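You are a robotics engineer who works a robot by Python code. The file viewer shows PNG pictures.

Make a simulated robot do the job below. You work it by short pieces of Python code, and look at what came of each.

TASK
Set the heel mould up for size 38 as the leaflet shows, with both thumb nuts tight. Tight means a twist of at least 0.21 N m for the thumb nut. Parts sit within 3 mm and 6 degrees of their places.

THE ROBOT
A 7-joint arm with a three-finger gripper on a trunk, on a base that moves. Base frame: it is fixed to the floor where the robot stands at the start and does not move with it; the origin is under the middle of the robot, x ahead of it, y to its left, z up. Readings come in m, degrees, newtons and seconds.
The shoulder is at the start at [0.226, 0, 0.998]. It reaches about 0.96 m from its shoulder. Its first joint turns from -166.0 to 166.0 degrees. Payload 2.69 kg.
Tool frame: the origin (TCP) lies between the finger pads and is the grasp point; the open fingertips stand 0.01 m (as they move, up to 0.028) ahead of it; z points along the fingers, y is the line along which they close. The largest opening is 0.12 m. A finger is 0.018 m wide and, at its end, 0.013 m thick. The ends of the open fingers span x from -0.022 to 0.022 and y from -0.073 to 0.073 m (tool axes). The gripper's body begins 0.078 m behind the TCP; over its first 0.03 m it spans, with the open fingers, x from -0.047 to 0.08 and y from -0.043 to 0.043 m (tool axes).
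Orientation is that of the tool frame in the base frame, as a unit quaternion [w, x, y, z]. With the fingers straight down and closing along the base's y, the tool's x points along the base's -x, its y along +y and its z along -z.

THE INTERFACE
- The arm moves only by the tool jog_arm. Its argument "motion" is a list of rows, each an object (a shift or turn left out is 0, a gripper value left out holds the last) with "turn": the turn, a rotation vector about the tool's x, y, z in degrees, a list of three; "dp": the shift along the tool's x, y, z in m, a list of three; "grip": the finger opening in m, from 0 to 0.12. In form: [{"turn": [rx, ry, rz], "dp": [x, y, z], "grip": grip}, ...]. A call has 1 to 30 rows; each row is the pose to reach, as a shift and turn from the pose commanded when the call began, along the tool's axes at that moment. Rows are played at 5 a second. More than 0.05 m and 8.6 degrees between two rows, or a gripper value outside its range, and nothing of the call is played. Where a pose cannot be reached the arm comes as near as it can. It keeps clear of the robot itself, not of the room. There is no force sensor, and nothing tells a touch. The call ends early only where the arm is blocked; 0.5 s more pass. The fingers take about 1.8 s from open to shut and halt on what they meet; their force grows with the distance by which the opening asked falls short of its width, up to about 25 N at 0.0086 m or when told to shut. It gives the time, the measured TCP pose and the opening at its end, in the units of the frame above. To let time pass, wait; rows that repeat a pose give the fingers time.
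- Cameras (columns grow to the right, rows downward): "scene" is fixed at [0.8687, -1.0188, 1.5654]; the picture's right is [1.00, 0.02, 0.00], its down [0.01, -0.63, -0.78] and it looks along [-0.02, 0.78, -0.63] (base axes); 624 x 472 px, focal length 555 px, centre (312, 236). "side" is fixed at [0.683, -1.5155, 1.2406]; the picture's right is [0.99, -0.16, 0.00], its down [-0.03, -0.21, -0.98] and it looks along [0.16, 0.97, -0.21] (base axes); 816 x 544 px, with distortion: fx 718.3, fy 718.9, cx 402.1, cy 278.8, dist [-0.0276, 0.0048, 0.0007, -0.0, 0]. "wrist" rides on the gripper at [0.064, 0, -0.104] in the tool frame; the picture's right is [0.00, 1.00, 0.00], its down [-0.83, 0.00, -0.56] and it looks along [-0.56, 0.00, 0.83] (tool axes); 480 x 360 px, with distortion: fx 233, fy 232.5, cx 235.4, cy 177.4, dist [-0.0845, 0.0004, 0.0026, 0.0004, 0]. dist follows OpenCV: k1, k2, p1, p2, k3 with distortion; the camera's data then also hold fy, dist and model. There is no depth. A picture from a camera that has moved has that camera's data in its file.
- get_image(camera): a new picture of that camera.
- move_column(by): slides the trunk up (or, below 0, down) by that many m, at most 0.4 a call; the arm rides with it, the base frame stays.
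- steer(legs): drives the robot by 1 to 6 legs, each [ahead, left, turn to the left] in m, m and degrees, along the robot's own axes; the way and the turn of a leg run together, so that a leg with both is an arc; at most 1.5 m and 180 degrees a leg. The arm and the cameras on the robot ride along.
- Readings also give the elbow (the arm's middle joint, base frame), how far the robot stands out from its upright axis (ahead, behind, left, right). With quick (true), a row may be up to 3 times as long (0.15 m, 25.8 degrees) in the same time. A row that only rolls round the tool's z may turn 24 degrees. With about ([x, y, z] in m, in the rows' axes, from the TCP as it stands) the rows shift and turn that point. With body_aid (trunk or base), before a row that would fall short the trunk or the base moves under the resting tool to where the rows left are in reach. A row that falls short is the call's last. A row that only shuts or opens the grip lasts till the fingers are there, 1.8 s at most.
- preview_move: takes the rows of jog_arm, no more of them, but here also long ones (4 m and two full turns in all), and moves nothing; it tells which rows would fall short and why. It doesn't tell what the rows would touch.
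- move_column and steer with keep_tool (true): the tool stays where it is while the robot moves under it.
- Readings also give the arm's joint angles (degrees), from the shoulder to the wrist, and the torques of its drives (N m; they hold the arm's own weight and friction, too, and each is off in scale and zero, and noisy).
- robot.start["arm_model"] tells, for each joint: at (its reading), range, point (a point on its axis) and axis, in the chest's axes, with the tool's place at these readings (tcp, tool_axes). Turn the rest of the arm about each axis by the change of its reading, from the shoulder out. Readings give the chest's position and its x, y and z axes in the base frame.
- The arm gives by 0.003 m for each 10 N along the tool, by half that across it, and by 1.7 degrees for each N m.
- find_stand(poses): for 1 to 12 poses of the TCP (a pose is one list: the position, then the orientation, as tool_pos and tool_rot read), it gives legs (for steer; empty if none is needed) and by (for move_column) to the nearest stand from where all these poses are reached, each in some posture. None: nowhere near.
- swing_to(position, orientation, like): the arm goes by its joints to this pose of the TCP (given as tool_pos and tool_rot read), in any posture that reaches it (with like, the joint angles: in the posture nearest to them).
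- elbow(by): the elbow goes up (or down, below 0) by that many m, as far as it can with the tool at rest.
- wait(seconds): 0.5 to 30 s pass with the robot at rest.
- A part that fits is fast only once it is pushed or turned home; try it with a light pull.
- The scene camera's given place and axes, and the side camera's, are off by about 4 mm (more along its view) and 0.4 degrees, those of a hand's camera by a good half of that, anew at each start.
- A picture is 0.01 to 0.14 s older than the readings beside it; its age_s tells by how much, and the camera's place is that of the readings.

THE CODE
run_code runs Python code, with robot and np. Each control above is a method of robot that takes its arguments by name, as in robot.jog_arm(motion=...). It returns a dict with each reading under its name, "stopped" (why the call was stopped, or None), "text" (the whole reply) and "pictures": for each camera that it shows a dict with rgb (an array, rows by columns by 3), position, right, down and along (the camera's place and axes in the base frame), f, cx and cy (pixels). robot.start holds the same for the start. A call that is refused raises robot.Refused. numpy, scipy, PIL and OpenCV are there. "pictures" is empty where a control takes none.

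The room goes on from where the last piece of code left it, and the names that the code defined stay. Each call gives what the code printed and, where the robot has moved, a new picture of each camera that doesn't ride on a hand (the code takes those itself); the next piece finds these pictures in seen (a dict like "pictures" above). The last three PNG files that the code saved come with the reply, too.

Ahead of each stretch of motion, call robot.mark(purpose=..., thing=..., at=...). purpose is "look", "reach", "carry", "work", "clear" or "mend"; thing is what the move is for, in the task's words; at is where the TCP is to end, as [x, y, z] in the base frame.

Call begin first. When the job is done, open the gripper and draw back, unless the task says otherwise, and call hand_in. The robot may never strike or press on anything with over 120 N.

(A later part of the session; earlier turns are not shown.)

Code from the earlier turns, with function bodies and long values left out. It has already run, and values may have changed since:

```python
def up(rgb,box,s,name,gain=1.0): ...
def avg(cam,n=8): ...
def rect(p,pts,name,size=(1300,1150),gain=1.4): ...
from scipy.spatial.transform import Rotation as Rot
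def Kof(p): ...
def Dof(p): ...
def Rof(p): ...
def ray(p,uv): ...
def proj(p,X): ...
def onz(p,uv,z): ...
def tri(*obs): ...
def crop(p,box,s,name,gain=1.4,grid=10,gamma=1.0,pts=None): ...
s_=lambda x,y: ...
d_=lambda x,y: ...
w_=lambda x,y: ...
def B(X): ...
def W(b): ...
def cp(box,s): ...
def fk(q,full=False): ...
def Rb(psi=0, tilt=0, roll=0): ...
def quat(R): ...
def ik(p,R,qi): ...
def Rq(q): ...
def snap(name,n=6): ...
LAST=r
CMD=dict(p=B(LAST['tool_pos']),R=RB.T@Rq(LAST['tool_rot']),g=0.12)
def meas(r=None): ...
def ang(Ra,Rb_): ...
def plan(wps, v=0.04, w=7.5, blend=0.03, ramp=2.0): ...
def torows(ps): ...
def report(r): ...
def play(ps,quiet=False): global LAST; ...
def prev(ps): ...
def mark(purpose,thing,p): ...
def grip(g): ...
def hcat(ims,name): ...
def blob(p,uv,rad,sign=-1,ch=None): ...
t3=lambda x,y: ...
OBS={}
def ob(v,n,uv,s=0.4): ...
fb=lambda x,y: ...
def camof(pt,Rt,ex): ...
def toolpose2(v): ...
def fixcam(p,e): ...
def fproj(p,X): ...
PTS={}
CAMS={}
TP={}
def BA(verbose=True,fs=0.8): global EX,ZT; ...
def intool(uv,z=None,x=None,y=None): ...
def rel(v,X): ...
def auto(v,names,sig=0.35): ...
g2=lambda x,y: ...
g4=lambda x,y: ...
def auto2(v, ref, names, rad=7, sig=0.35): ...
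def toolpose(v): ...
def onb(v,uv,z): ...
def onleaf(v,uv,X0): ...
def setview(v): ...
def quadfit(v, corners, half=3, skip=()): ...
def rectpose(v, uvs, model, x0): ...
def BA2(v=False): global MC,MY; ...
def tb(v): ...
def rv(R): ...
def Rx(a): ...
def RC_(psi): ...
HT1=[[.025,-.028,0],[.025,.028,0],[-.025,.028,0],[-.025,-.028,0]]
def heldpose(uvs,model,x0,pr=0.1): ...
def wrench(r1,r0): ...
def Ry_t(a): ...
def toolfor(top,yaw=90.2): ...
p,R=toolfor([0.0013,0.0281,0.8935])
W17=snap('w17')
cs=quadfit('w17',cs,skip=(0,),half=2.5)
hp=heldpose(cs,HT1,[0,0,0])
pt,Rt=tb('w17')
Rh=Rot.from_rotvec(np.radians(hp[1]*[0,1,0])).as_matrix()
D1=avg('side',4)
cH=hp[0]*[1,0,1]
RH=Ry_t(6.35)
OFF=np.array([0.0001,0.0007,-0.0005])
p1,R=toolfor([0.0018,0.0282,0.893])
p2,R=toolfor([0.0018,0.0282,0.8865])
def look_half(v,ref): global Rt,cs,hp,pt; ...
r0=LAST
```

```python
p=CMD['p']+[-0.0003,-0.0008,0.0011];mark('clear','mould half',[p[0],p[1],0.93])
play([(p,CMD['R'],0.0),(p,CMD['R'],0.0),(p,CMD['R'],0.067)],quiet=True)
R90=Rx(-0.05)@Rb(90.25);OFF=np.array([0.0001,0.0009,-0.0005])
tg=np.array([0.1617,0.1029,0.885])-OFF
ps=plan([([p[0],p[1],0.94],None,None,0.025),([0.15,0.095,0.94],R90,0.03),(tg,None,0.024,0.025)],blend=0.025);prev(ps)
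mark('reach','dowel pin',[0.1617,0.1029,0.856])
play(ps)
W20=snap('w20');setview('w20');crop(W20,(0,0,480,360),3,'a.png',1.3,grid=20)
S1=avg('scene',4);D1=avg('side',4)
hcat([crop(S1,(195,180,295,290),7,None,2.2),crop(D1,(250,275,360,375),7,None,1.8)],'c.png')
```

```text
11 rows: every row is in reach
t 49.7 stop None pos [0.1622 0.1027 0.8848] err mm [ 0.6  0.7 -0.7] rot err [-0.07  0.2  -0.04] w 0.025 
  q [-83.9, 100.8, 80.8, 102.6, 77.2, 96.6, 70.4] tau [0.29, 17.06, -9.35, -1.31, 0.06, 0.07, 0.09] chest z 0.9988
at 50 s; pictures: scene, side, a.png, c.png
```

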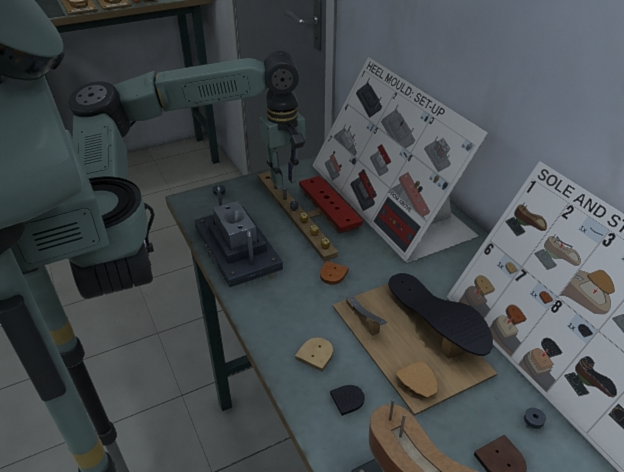

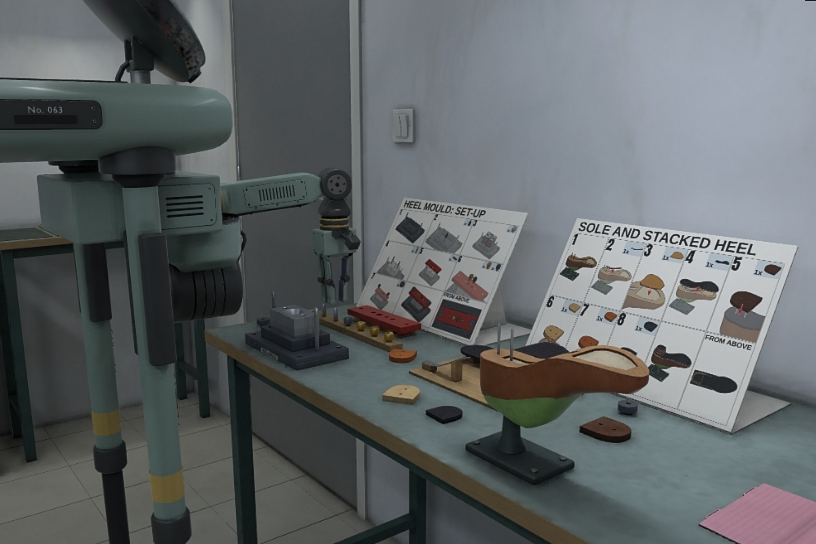

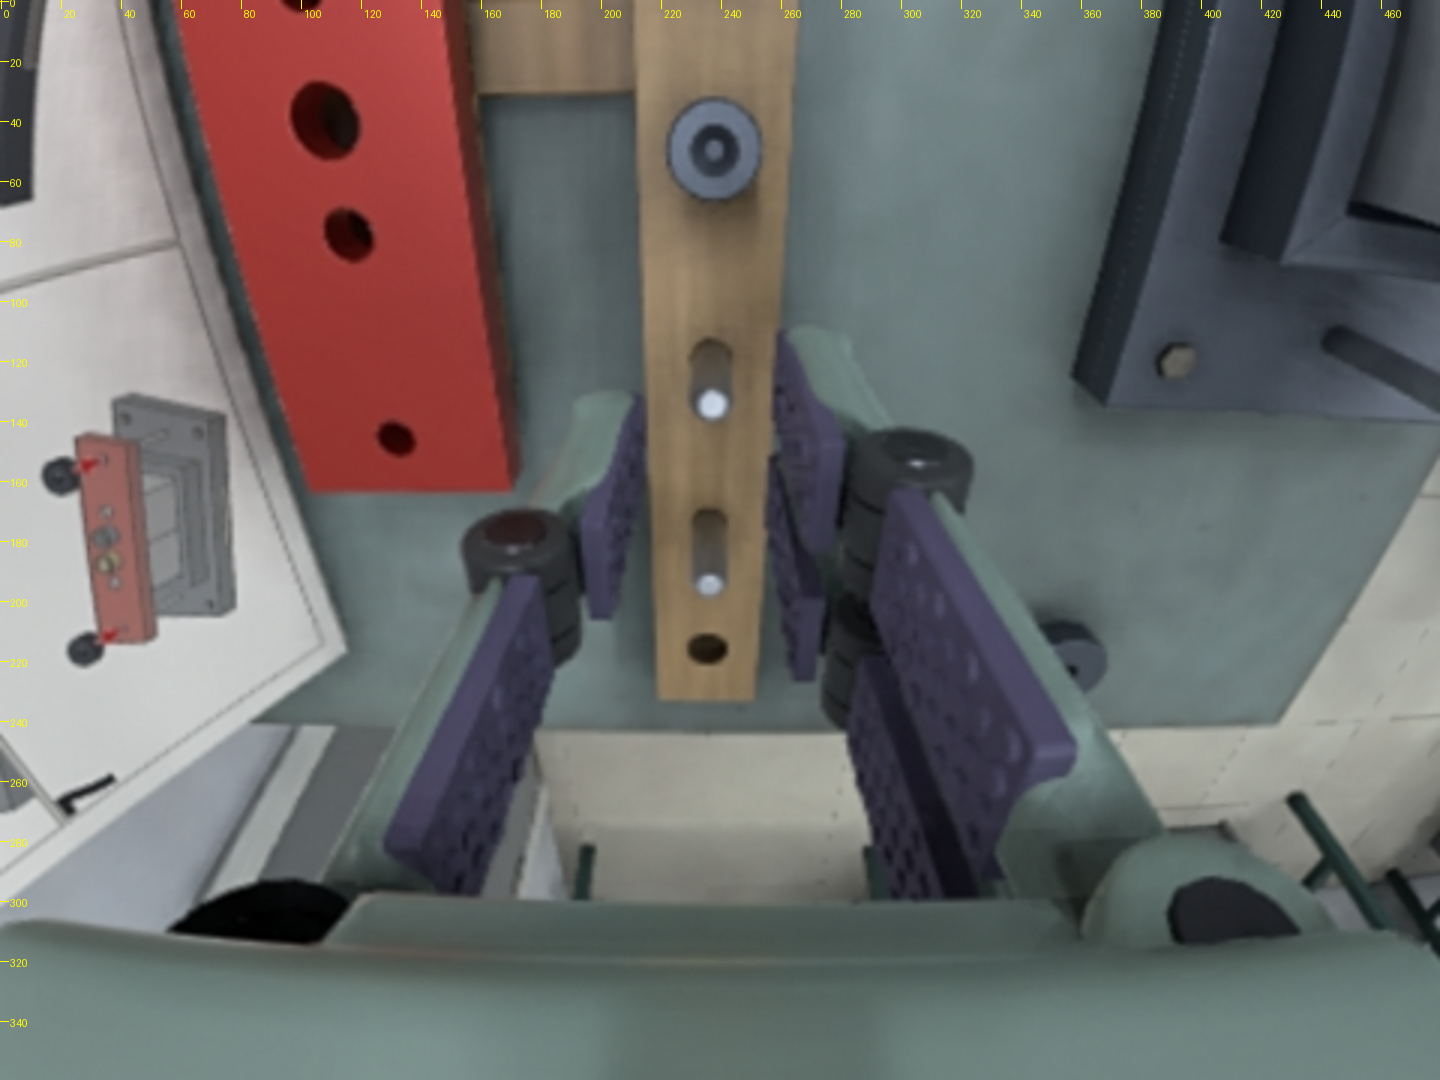

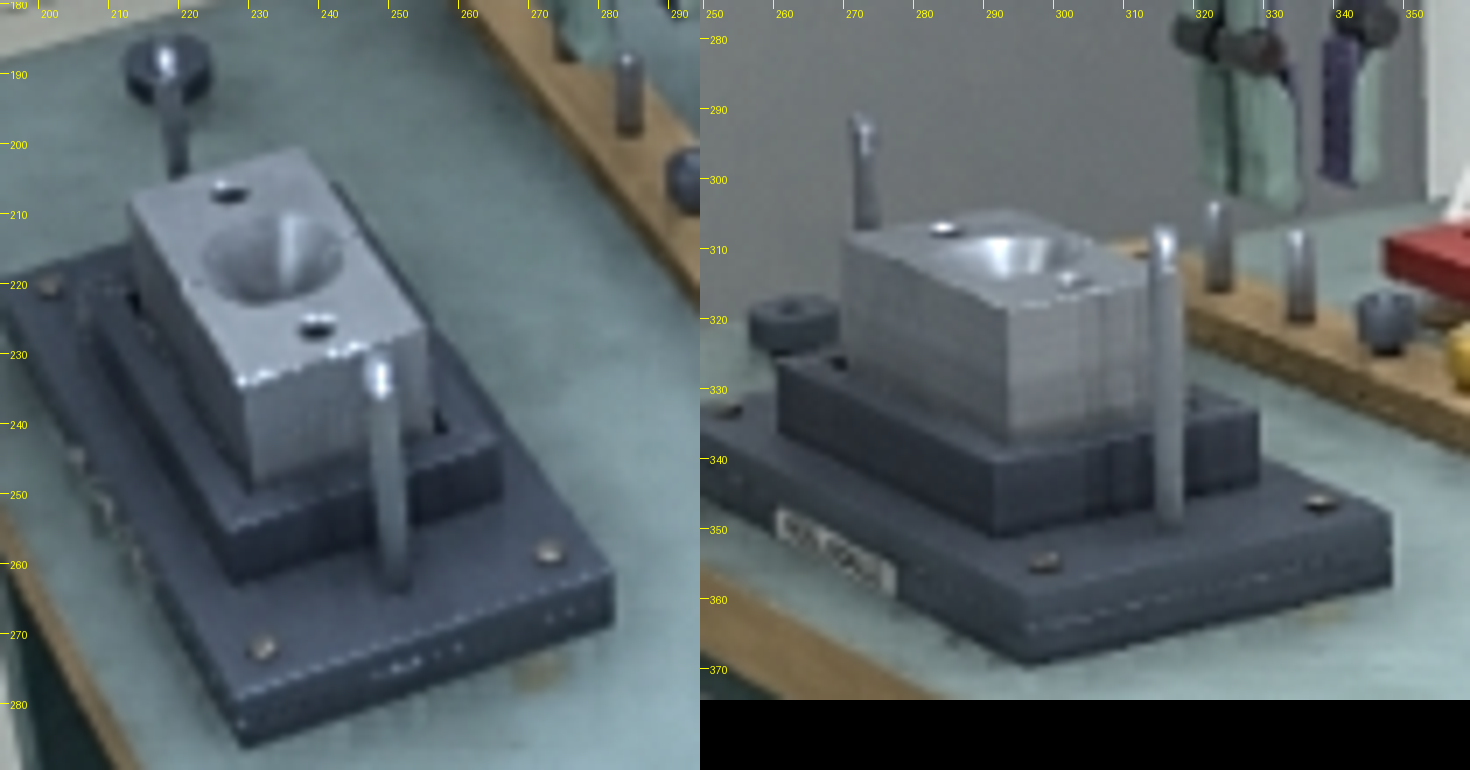

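```python
auto('w20',['pl0','pl1','dw1','dw2'],.3);ob('w20','pl2',blob(W20,t3(326,121),16,-1,0),.3);ob('w20','dark',t3(714,149),.3);ob('w20','scBL',t3(1179,361),.5)
BA2();pt,Rt=tb('w20');print(pt,rv(Rt),'off',pt-CMD['p'])
for n in ['dw1','dw2','dark','b3','pl0','pl1','pl2','pl3','pl4','pl5','stL','stR']: print(n,PTS[n])
def width(v,u1,u2,z): return round(np.linalg.norm(onb(v,u1,z)-onb(v,u2,z))*1000,1)
print('pl0',width('w20',t3(377,439),t3(416,439),.8265),'pl1',width('w20',t3(324,235),t3(374,235),.8265),'pl2',width('w20',t3(291,121),t3(360,121),.8265),'dark',width('w20',t3(667,149),t3(762,149),.8305))
k=cp((160,10),6)
print('half hole top',width('w19',k(372,175),k(582,175),.8813),onb('w19',k(477,174),.8813),'bore',width('w19',k(390,172),k(566,172),.8800))
for z in(.870,.866,.862,.858): print(z,width('w19',k(400,138),k(549,138),z),onb('w19',k(476,213),z))
print('plate corners',[onb('w20',t3(*q),.8265) for q in[(308,491),(511,492),(446,5),(183,5)]],'side bottom',[onb('w20',t3(521,470),z) for z in(.8125,.8145)])
print('rack hole',onb('w20',t3(707,649),.8135),width('w20',t3(686,649),t3(728,649),.8135))
crop(W20,(215,100,260,145),20,'a.png',1.6,grid=5)
```

```text
pl0 [131.2 145.6] [0.4 0.1]
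pl1 [115.1  77.5] [0.8 0.2]
dw1 [235.4 193.2] [0.8 1.4]
dw2 [236.4 134.3] [0.7 0.2]
EX mm [-2.2225  0.0422  3.6904] deg [ 0.1946 -0.0581 -0.4693] sd [0.2736 0.2369 0.8322] [0.0673 0.0689 0.0757] tips [0.0092 0.028  0.0002] rms 0.49258139908607096
mould centre [0.0017 0.0023 0.8237] yaw 0.22
[0.1625 0.1031 0.8853] [-0.06  0.26 90.2 ] off [ 0.0009  0.0011 -0.0002]
dw1 [0.1612 0.1527 0.8421]
dw2 [0.1612 0.1028 0.8429]
dark [0.1617 0.0524 0.8317]
b3 [ 0.1614 -0.0975  0.8318]
pl0 [0.2414 0.119  0.8274]
pl1 [0.2416 0.0689 0.8273]
pl2 [0.2417 0.0458 0.8271]
pl3 [0.2415 0.0197 0.8275]
pl4 [ 0.242  -0.0033  0.8272]
pl5 [ 0.2421 -0.0535  0.8271]
stL [0.0016 0.0885 0.9065]
stR [ 0.0024 -0.084   0.9067]
pl0 10.3 pl1 11.5 pl2 15.0 dark 19.0
half hole top 12.5 [ 0.0011 -0.0346  0.8813] bore 10.6
0.87 9.8 [ 0.0011 -0.0305  0.87  ]
0.866 10.2 [ 0.0011 -0.0298  0.866 ]
0.862 10.5 [ 0.001  -0.0291  0.862 ]
0.858 10.9 [ 0.001  -0.0284  0.858 ]
plate corners [array([0.2704, 0.1349, 0.8265]), array([0.2142, 0.135 , 0.8265]), array([0.2134, 0.0262, 0.8265]), array([0.268 , 0.0215, 0.8265])] side bottom [array([0.2149, 0.136 , 0.8125]), array([0.2143, 0.1349, 0.8145])]
rack hole [0.1615 0.2027 0.8135] 14.0
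at 50 s; pictures: a.png
```

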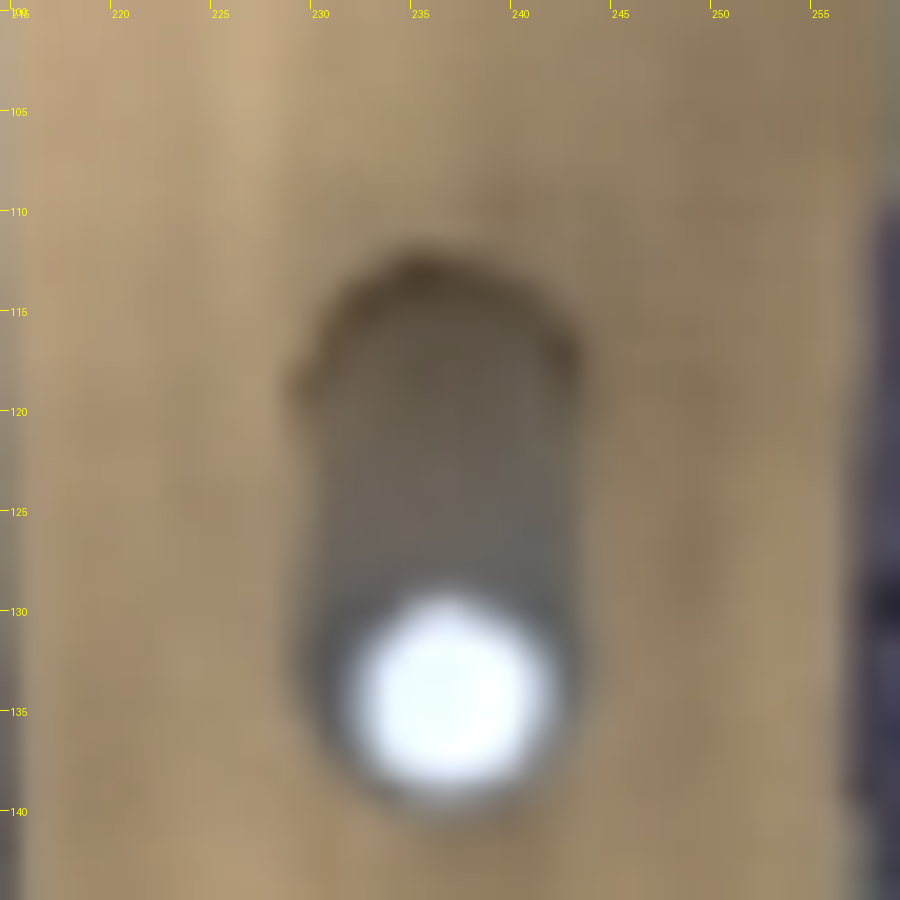

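```python
off=pt-CMD['p'];g=np.array([0.1612,0.1028,0.8560])-off
R90=Rot.from_euler('y',-0.15,degrees=True).as_matrix()@R90
ps=plan([(g,R90,0.02)],v=0.015);play(ps+[(g,ps[-1][1],0.0)])
W21=snap('w21');setview('w21')
crop(W21,(200,105,275,185),12,'a.png',1.8,grid=5)
auto2('w21','w20',['pl0','pl1','pl2','dark','scBL','dw1']);BA2();pt,Rt=tb('w21');print(pt,rv(Rt),'off',pt-CMD['p'])
```

```text
t 51.6 stop None pos [0.1611 0.102  0.8556] err mm [ 0.9  0.2 -0.6] rot err [ 0.19 -0.3   0.06] w 0.0073 
  q [-84.7, 98.7, 83.1, 104.9, 80.0, 94.0, 69.6] tau [-0.63, 16.2, -9.27, -0.57, -0.19, 0.56, 0.07] chest z 0.9988
  pl0 [115. 166.] [-0.25 -0.5 ] 0.99 
  pl1 [93. 90.] [-0.5  -1.25] 0.93 
  pl2 [81. 45.] [ 2.   -1.25] 0.83 
  dark [236.  56.] [ 0.25 -1.75] 0.97 
  scBL [415. 139.] [ 1.5 -1.5] 0.98 
  dw1 [234. 221.] [1.  0.5] 0.95 
EX mm [-2.327   0.0659  3.7492] deg [ 0.2037 -0.0386 -0.448 ] sd [0.264  0.2324 0.8298] [0.0669 0.0676 0.0724] tips [0.0092 0.028  0.0002] rms 0.5467188104679009
  outlier w21 pl2 [-1.6105 -0.0152]
mould centre [0.0017 0.0022 0.8237] yaw 0.21
[0.1613 0.1023 0.8561] [-0.39 -0.38 90.27] off [ 0.0011  0.0006 -0.0001]
at 52 s; pictures: scene, side, a.png
```

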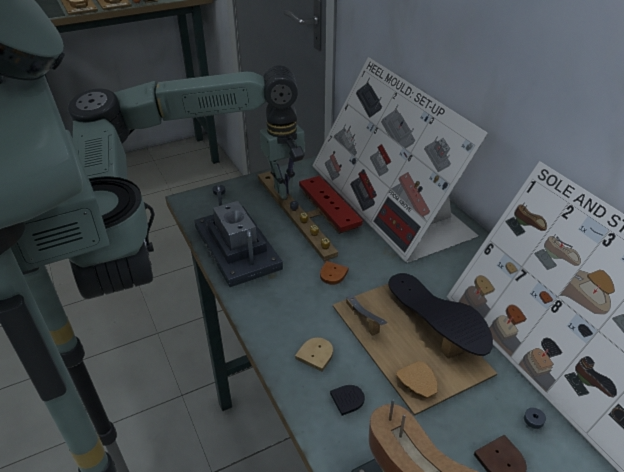

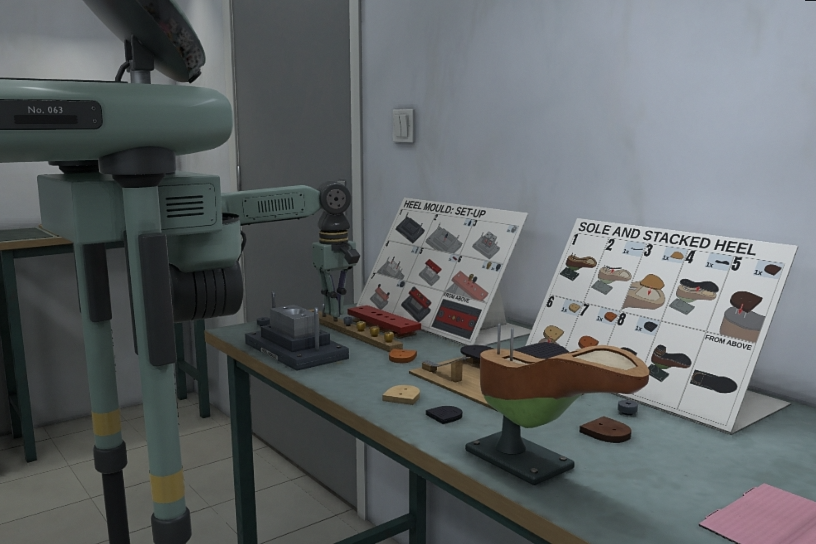

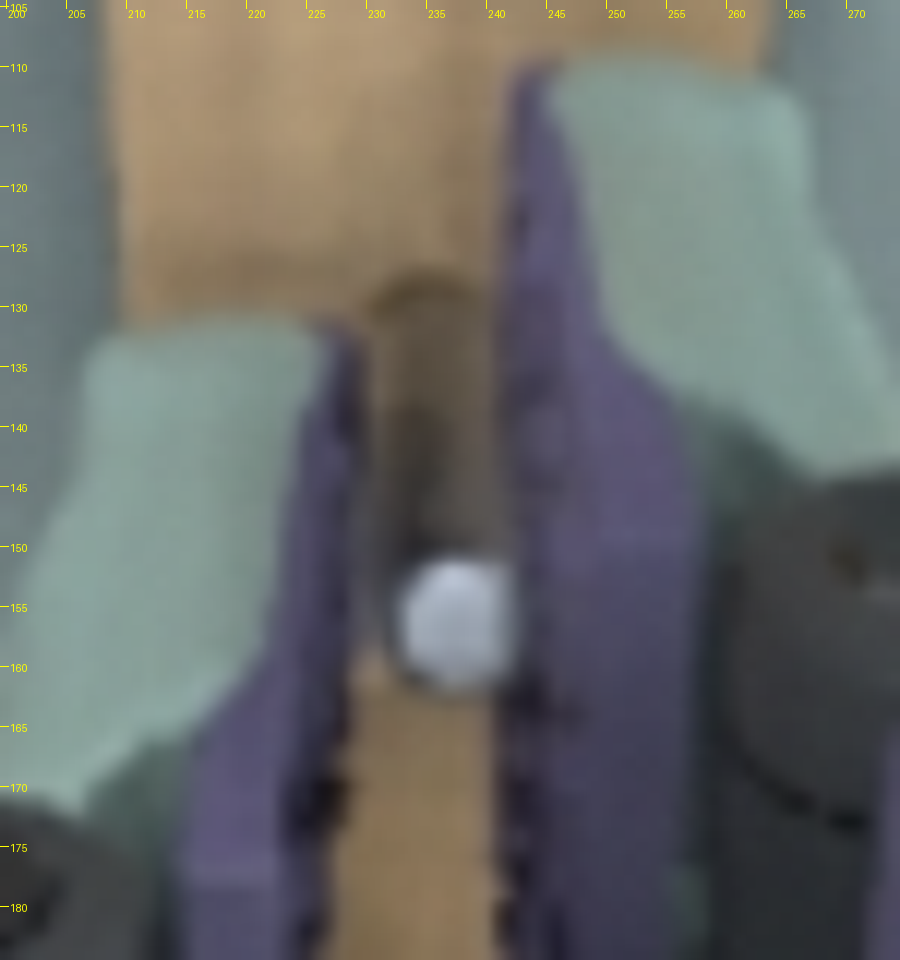

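```python
for n in ['pl1','pl2']: OBS.pop(('w21',n))
p0=CMD['p'].copy();tg=np.array([0.0011+0.0012,-0.0346,0.946])-OFF
mark('carry','dowel pin',[0.0023,-0.0346,0.914])
R90=Rx(-0.1)@Rb(90.2)
ps=plan([(p0+[0.0008,0,0.003],None,None,0.01),(p0+[0.0008,0,0.03],None,None,0.02),(p0+[-0.02,-0.015,0.105],R90,None,0.035),([0.012,-0.028,0.965],None,None,0.04),(tg,None,None,0.02)],blend=0.025);prev(ps)
play(ps)
W22=snap('w22');setview('w22');crop(W22,(0,0,480,360),3,'a.png',1.3,grid=20);crop(W22,(200,95,275,175),12,'b.png',1.4,grid=5)
S1=avg('scene',4);D1=avg('side',4)
hcat([crop(S1,(215,180,265,240),12,None,2.2),crop(D1,(275,275,330,330),12,None,1.8)],'c.png')
```

```text
12 rows: every row is in reach
t 54.5 stop None pos [ 0.0036 -0.0361  0.9442] err mm [ 1.4 -0.6 -2.3] rot err [ 0.22 -0.2   0.16] w 0.0073 
  q [-99.0, 106.2, 60.6, 136.2, 57.7, 97.1, 47.2] tau [0.62, 11.54, -6.58, -4.59, -0.01, 0.13, 0.06] chest z 1.0001
at 54 s; pictures: scene, side, a.png, b.png, c.png
```

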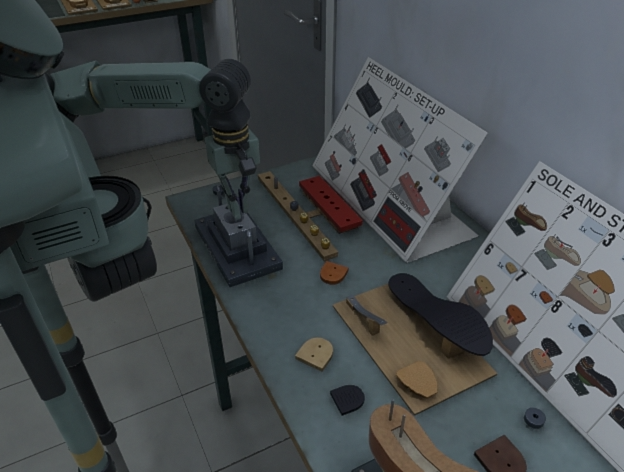

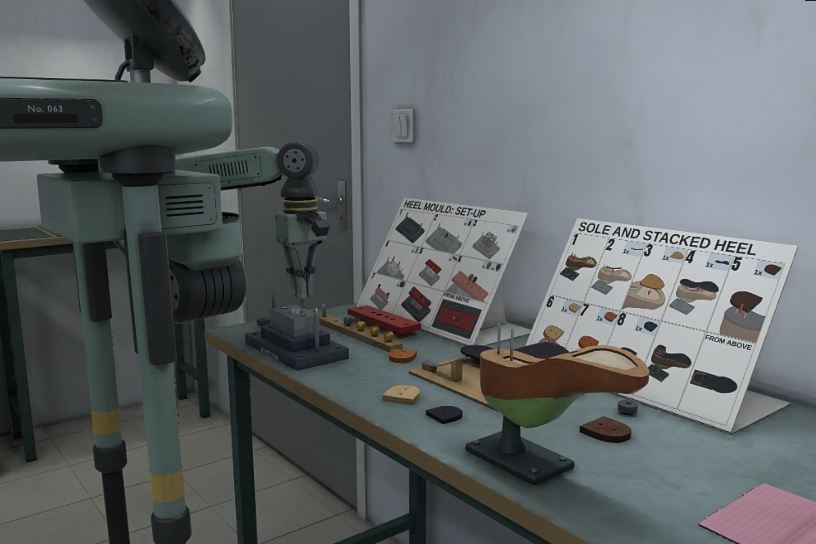

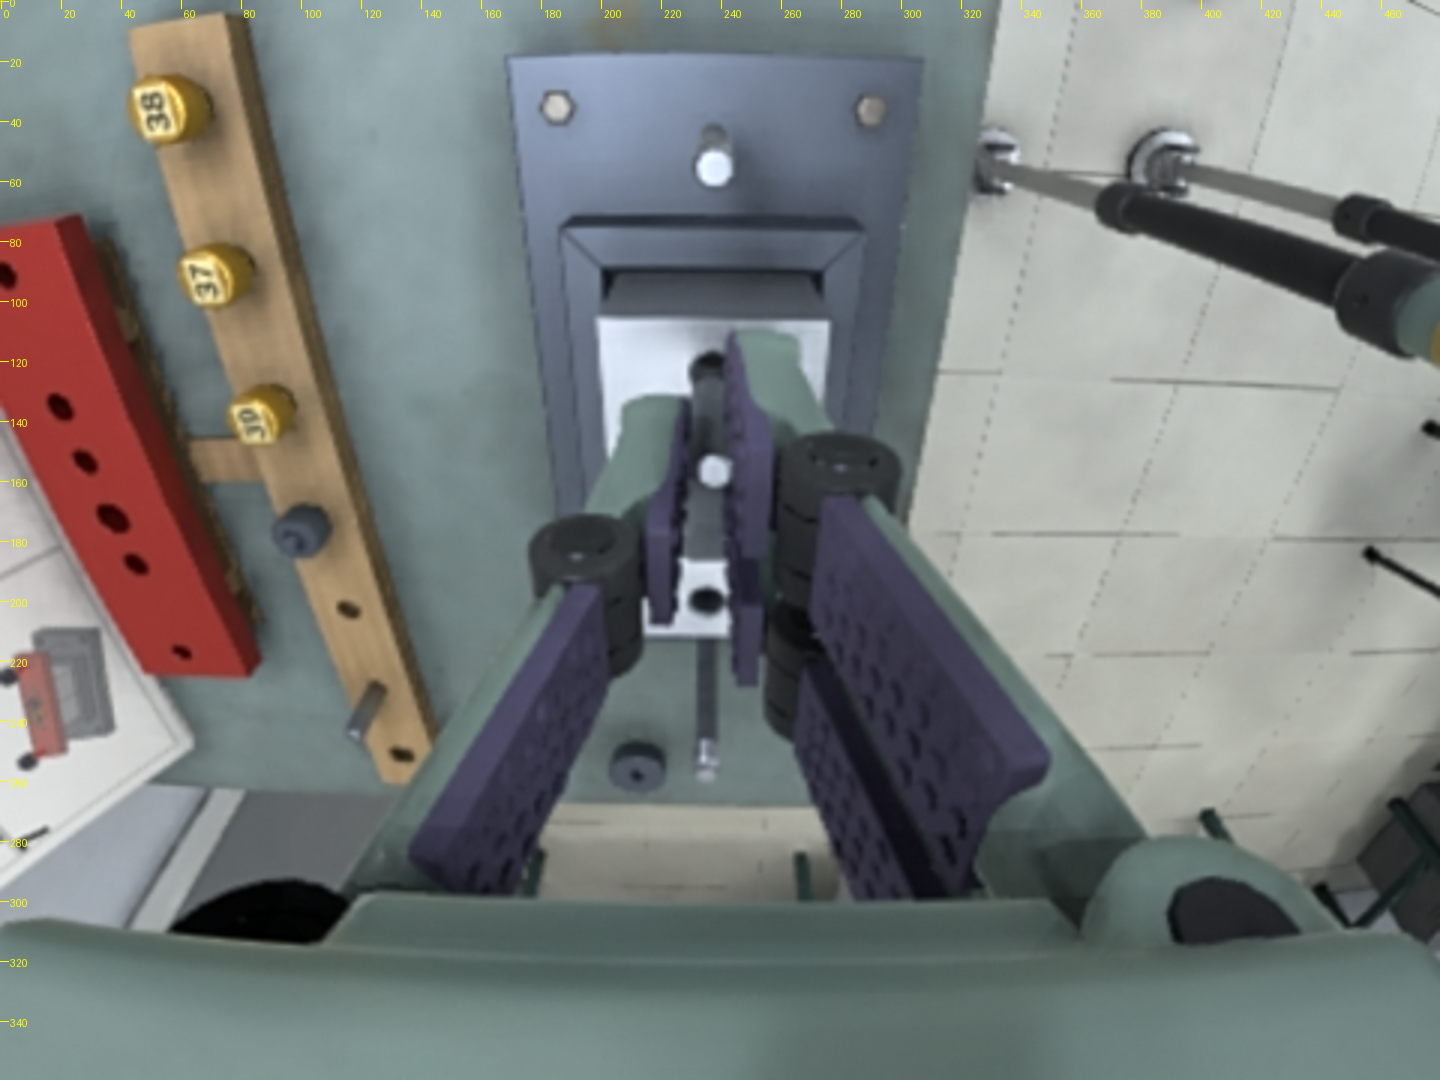

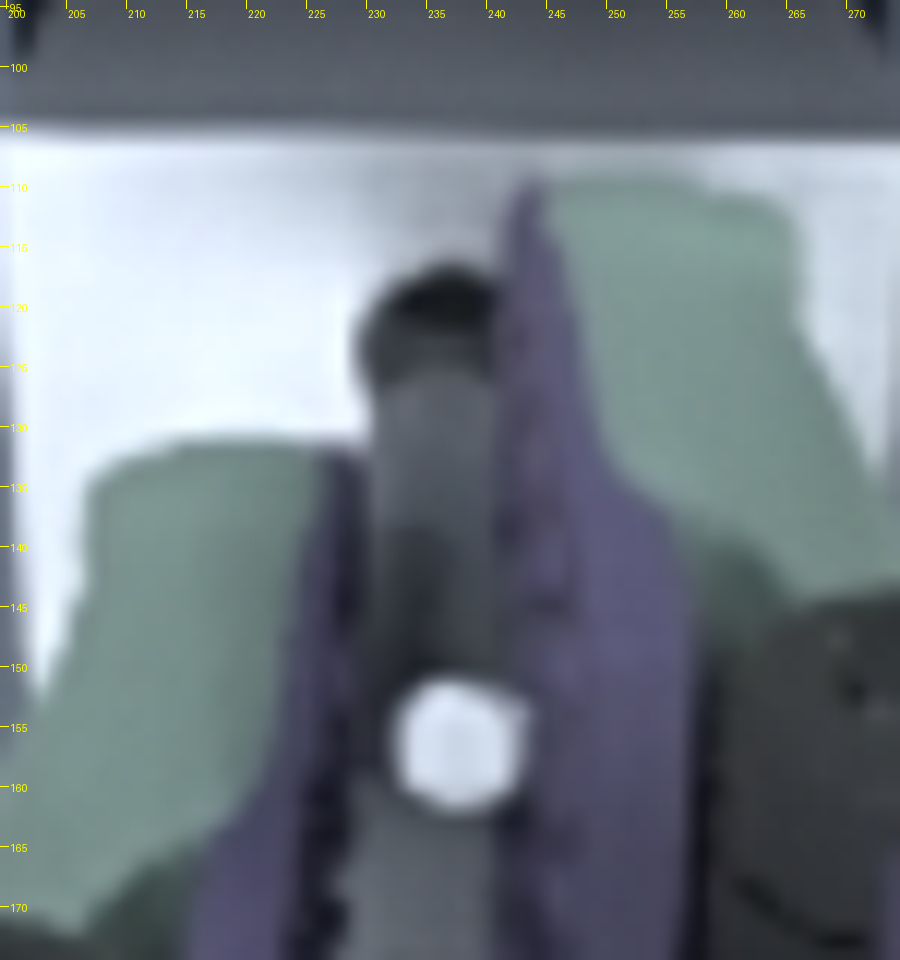

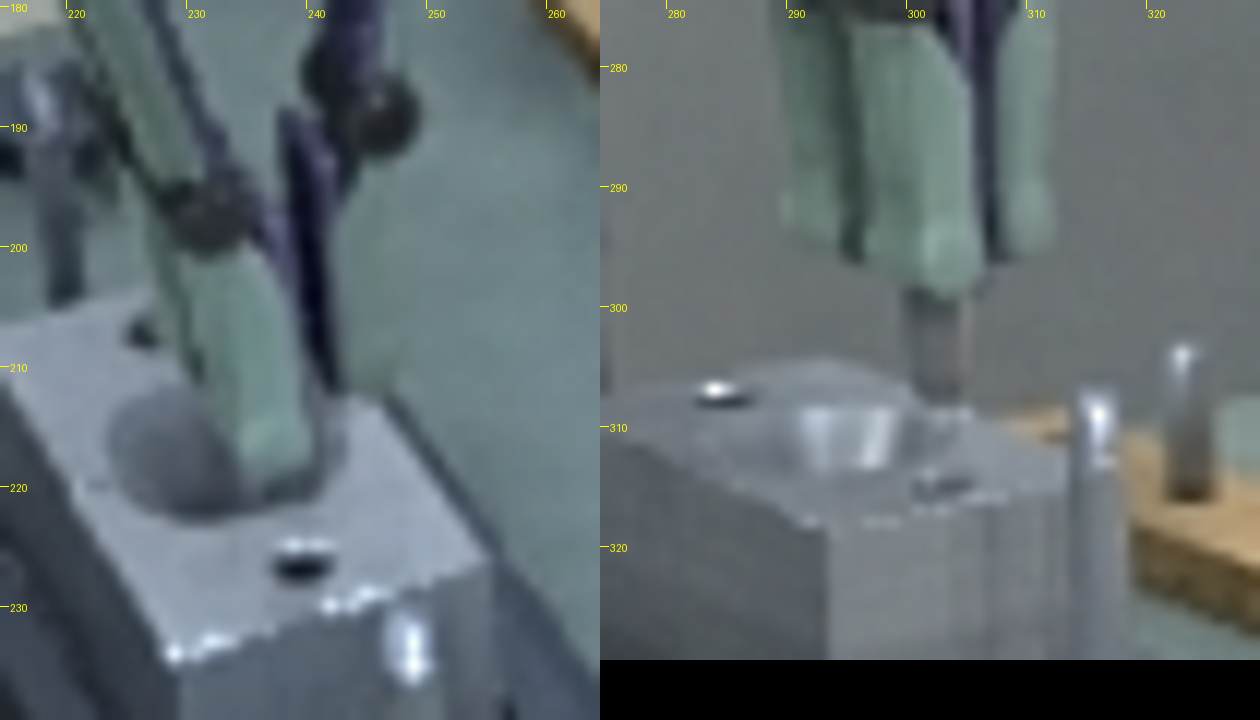

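```python
auto('w22',['pl0','pl1','pl2','pl3','pl4'],.35)
for n,uv in [('scBR',blob(W22,t3(557,107),6,1,0)),('scFR',blob(W22,t3(871,110),6,1,0)),('stR',blob(W22,t3(714,167),7.5,1)),('b3',t3(158,110)),('dark',t3(295,538)),('poBR',t3(561,227)),('poFR',t3(865,229)),('piFR',t3(822,270)),('piBR',t3(603,268)),('nut1',t3(636,774)),('stL',t3(706,775))]: ob('w22',n,uv,.45)
BA2();pt,Rt=tb('w22');print(pt,rv(Rt),'off',pt-CMD['p'])
k=cp((200,95),12)
HR=np.array([0.0011,-0.0346,0.8813])
print('hole near edge',onb('w22',k(448,262),.8813),'left edge',onb('w22',k(353,345),.8813),'corners',onb('w22',t3(597,317),.8813),onb('w22',t3(830,321),.8813),'left hole',onb('w22',t3(707,600),.8813))
print('hole in tool',rel('w22',HR))
print('dowel top',intool(k(461,747),z=0.0133),'bottom near edge',intool(k(440,365),z=0.049),intool(k(440,365),z=0.051),'left side',intool(k(370,410),z=0.047))
o,dd=ray(CAMS['D'],(302.6,308.3));X=TP['w22'][0];t=np.dot((X-o)[:2],dd[:2])/np.dot(dd[:2],dd[:2]);print('bottom z',(o+t*dd)[2])
```

```text
pl0 [ 60.6 217.3] [-0.3 -0.4]
pl1 [ 45.1 187.9] [-0.2 -0.3]
pl2 [ 37.6 172.4] [-0.4 -0.1]
pl3 [ 28.2 153.6] [-0.2 -0.2]
pl4 [ 19.6 135.2] [0.  0.1]
EX mm [-2.3171  0.0596  3.8159] deg [ 0.1926 -0.0612 -0.4504] sd [0.2506 0.2161 0.8286] [0.062  0.0631 0.0707] tips [0.0092 0.0279 0.0001] rms 0.5243803280890269
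mould centre [0.0018 0.0022 0.8236] yaw 0.23
[ 0.0028 -0.0357  0.9461] [-0.02 -0.21 90.3 ] off [ 0.0006 -0.0002 -0.0004]
hole near edge [ 0.002  -0.0403  0.8813] left edge [ 0.0077 -0.0349  0.8813] corners [ 0.0294 -0.0483  0.8813] [-0.026  -0.0481  0.8813] left hole [0.0022 0.038  0.8813]
hole in tool [-0.0009  0.0018  0.0648]
dowel top [-0.0007  0.0016  0.0133] bottom near edge [0.0042 0.0005 0.049 ] [0.0034 0.0005 0.051 ] left side [ 0.0023 -0.0034  0.047 ]
bottom z 0.8944992267901535
at 54 s; pictures: none, as the robot has not moved
```

```python
r0=LAST;p0=CMD['p'].copy();dxy=np.array([0.0001,0.0005,0])
play(plan([(p0+dxy+[0,0,-0.010],None,None,0.006),(p0+dxy+[0,0,-0.018],None,None,0.004),(p0+dxy+[0,0,-0.032],None,None,0.006)],ramp=1,blend=0.002))
print(wrench(LAST,r0))
W23=snap('w23');setview('w23');auto2('w23','w22',['scBR','scFR','stR','b3','dark','poBR','poFR','pl0','pl1']);BA2();pt,Rt=tb('w23');print(pt,rv(Rt),'off',pt-CMD['p'])
crop(W23,(200,95,275,175),12,'b.png',1.4,grid=5)
```

```text
t 56.3 stop None pos [ 0.0016 -0.034   0.9147] err mm [-0.7  1.   0.2] rot err [ 0.22 -0.2   0.16] w 0.0073 
  q [-99.1, 104.1, 65.1, 138.9, 62.2, 94.8, 46.5] tau [0.48, 10.86, -6.46, -3.9, 0.16, -0.08, 0.11] chest z 1.0001
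(array([ 2.0944, -0.3062,  2.6312]), array([0.0941, 0.7711, 0.0528]))
  scBR [177.  34.] [0.  0.5] 0.98 
  scFR [298.  36.] [-0.25  0.5 ] 0.97 
  stR [237.  59.] [1.   1.25] 0.98 
  b3 [26. 38.] [0.5 0.5] 0.94 
  dark [ 83. 195.] [ 0.75 -0.25] 0.95 
  poBR [178.  81.] [0.75 0.25] 0.97 
  poFR [296.  83.] [ 0.5  -0.25] 0.98 
  pl0 [ 46. 233.] [-0.25  0.25] 0.98 
  pl1 [ 28. 202.] [0.25 0.5 ] 0.99 
EX mm [-2.2557  0.0418  3.7806] deg [ 0.1815 -0.0752 -0.4449] sd [0.2449 0.2055 0.828 ] [0.0582 0.0611 0.0697] tips [0.0092 0.0279 0.0002] rms 0.5327329072990182
mould centre [0.0018 0.0022 0.8237] yaw 0.24
[ 0.0027 -0.0344  0.915 ] [-0.09 -0.18 90.33] off [0.0004 0.0006 0.0005]
at 56 s; pictures: scene, side, b.png
```

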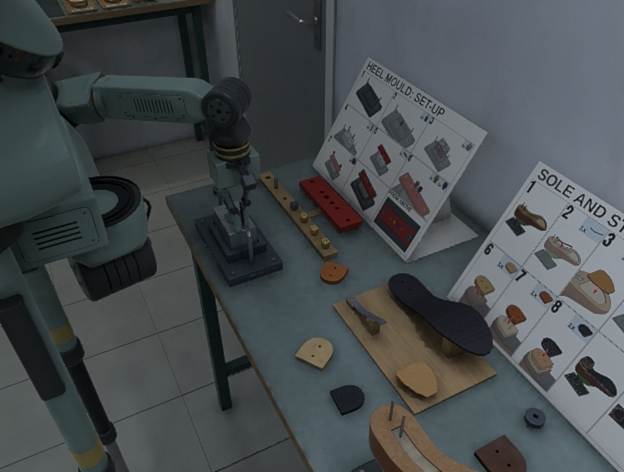

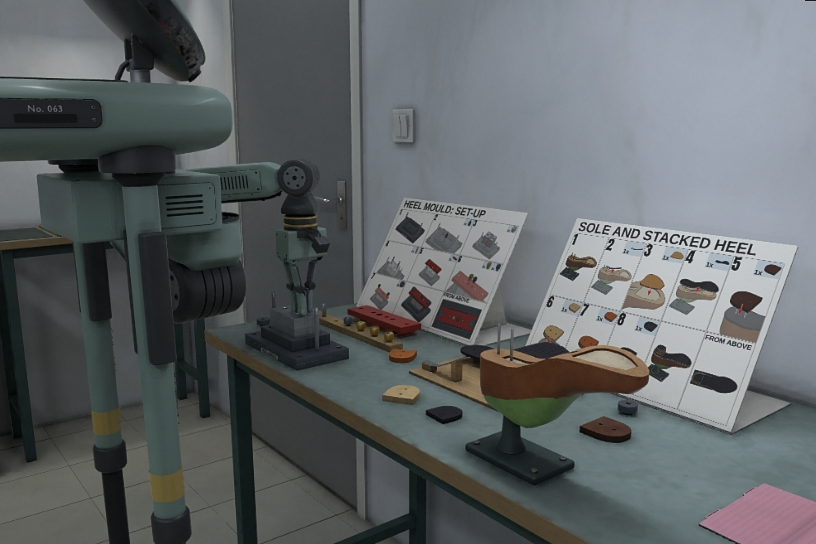

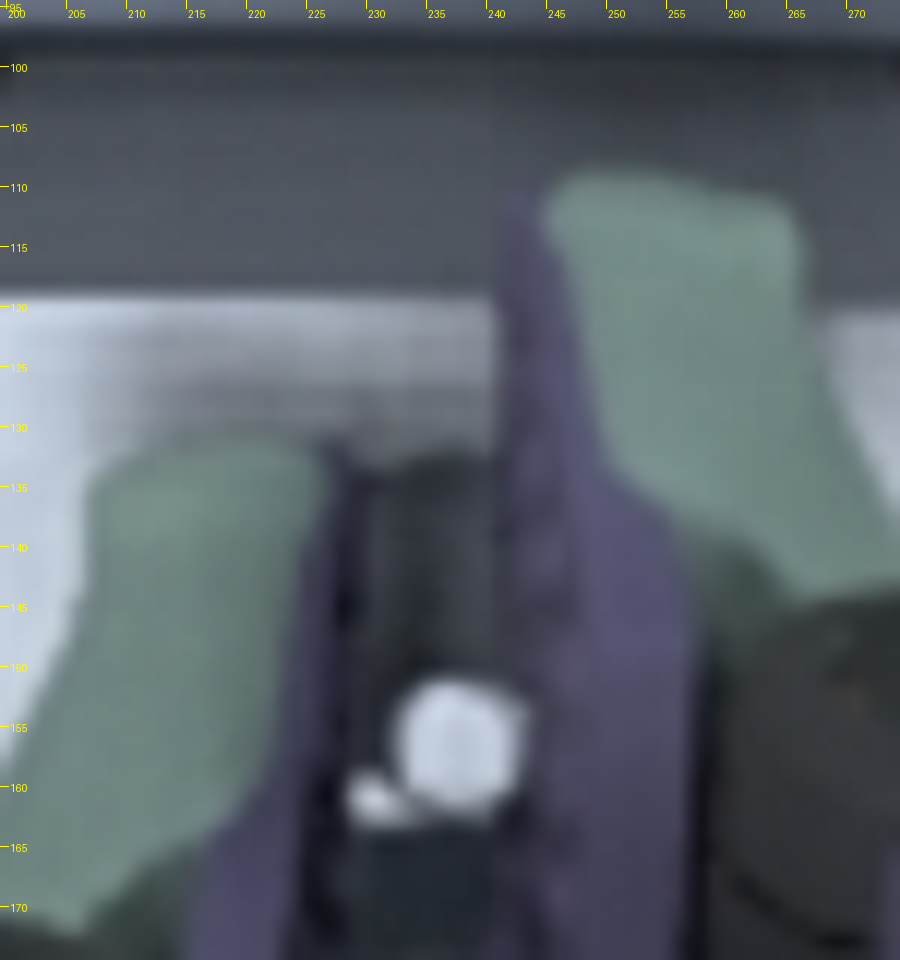

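```python
r0=LAST;mark('work','dowel pin',CMD['p']+[0,0,-0.002])
play([(CMD['p']+[0,0,-0.0022],CMD['R'],0.0)]);print(wrench(LAST,r0))
W24=snap('w24');setview('w24');auto2('w24','w23',['scBR','scFR','stR','b3','dark','poBR','poFR','pl0','pl1']);BA2();pt,Rt=tb('w24');print(pt,rv(Rt),'off',pt-CMD['p'])
print(blob(W23,(237.7,156.5),7,1),blob(W24,(237.7,156.5),7,1))
```

```text
t 56.7 stop None pos [ 0.0022 -0.0341  0.9136] err mm [-0.1  0.9  1.3] rot err [ 0.22 -0.2   0.16] w 0.0073 
  q [-99.1, 104.1, 65.2, 139.0, 62.3, 94.7, 46.5] tau [0.47, 10.44, -5.09, -2.99, 0.26, -0.16, 0.1] chest z 1.0002
(array([0.0053, 0.0388, 5.6741]), array([-0.0303,  0.1319, -0.0099]))
  scBR [177.  34.] [0.   0.75] 0.98 
  scFR [299.  35.] [-0.5   0.75] 0.99 
  stR [238.  59.] [0.25 1.5 ] 0.99 
  b3 [25. 37.] [0.25 0.75] 0.99 
  dark [ 83. 195.] [0.75 0.  ] 0.96 
  poBR [178.  81.] [0.25 0.75] 0.99 
  poFR [296.  82.] [0.25 0.25] 0.99 
  pl0 [ 46. 233.] [0.  0.5] 0.98 
  pl1 [ 27. 203.] [0.   0.75] 0.99 
EX mm [-2.2198  0.0512  3.7655] deg [ 0.1758 -0.0824 -0.4355] sd [0.2418 0.1992 0.8272] [0.0559 0.0603 0.0689] tips [0.0092 0.0279 0.0002] rms 0.5360877547734684
mould centre [0.0018 0.0023 0.8237] yaw 0.24
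[ 0.0026 -0.0342  0.9141] [-0.14 -0.23 90.3 ] off [0.0003 0.0008 0.0018]
[237.6749 156.7054] [237.3514 157.3498]
at 57 s; pictures: scene, side
```

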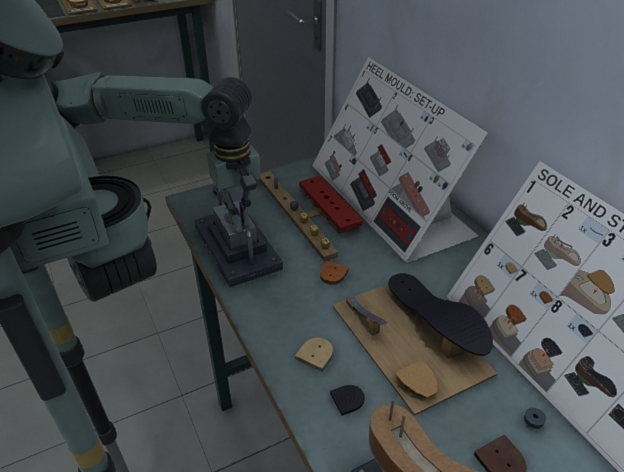

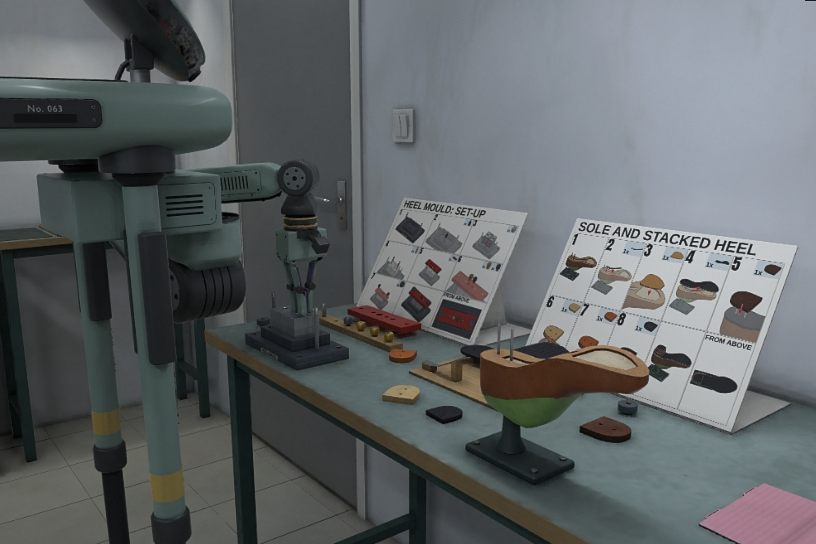

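```python
p=CMD['p'].copy();mark('clear','dowel pin',[p[0],p[1],0.95])
play([(p+[0,0,0.001],CMD['R'],0.022)],quiet=True)
g=np.array([0.1612+0.0014,0.1525,0.8560])-np.array([0.0009,0.0008,-0.0002])
ps=plan([([p[0],p[1],0.957],None,None,0.025),([g[0]-0.012,g[1]-0.012,0.945],None,None,0.045),([g[0],g[1],0.885],None,None,0.03),(g,None,None,0.015)],blend=0.025);prev(ps)
mark('reach','dowel pin',g)
play(ps)
W25=snap('w25');setview('w25');crop(W25,(0,0,480,360),3,'a.png',1.3,grid=20)
u=blob(W25,(237.5,156),7.5,1);print(u,intool(u,z=0.0135))
S1=avg('scene',4);D1=avg('side',4)
hcat([crop(S1,(195,180,295,290),7,None,2.2),crop(D1,(250,275,360,375),7,None,1.8)],'c.png')
```

```text
13 rows: every row is in reach
t 60.5 stop None pos [0.1617 0.153  0.8547] err mm [-0.   1.3 -1.5] rot err [ 0.16 -0.1   0.16] w 0.0224 
  q [-85.7, 97.4, 83.0, 98.1, 81.6, 95.8, 77.4] tau [-0.06, 18.02, -9.64, -0.76, 0.02, 0.01, 0.08] chest z 0.9981
[236.5749 156.036 ] [-0.0003  0.0008  0.0135]
at 61 s; pictures: scene, side, a.png, c.png
```

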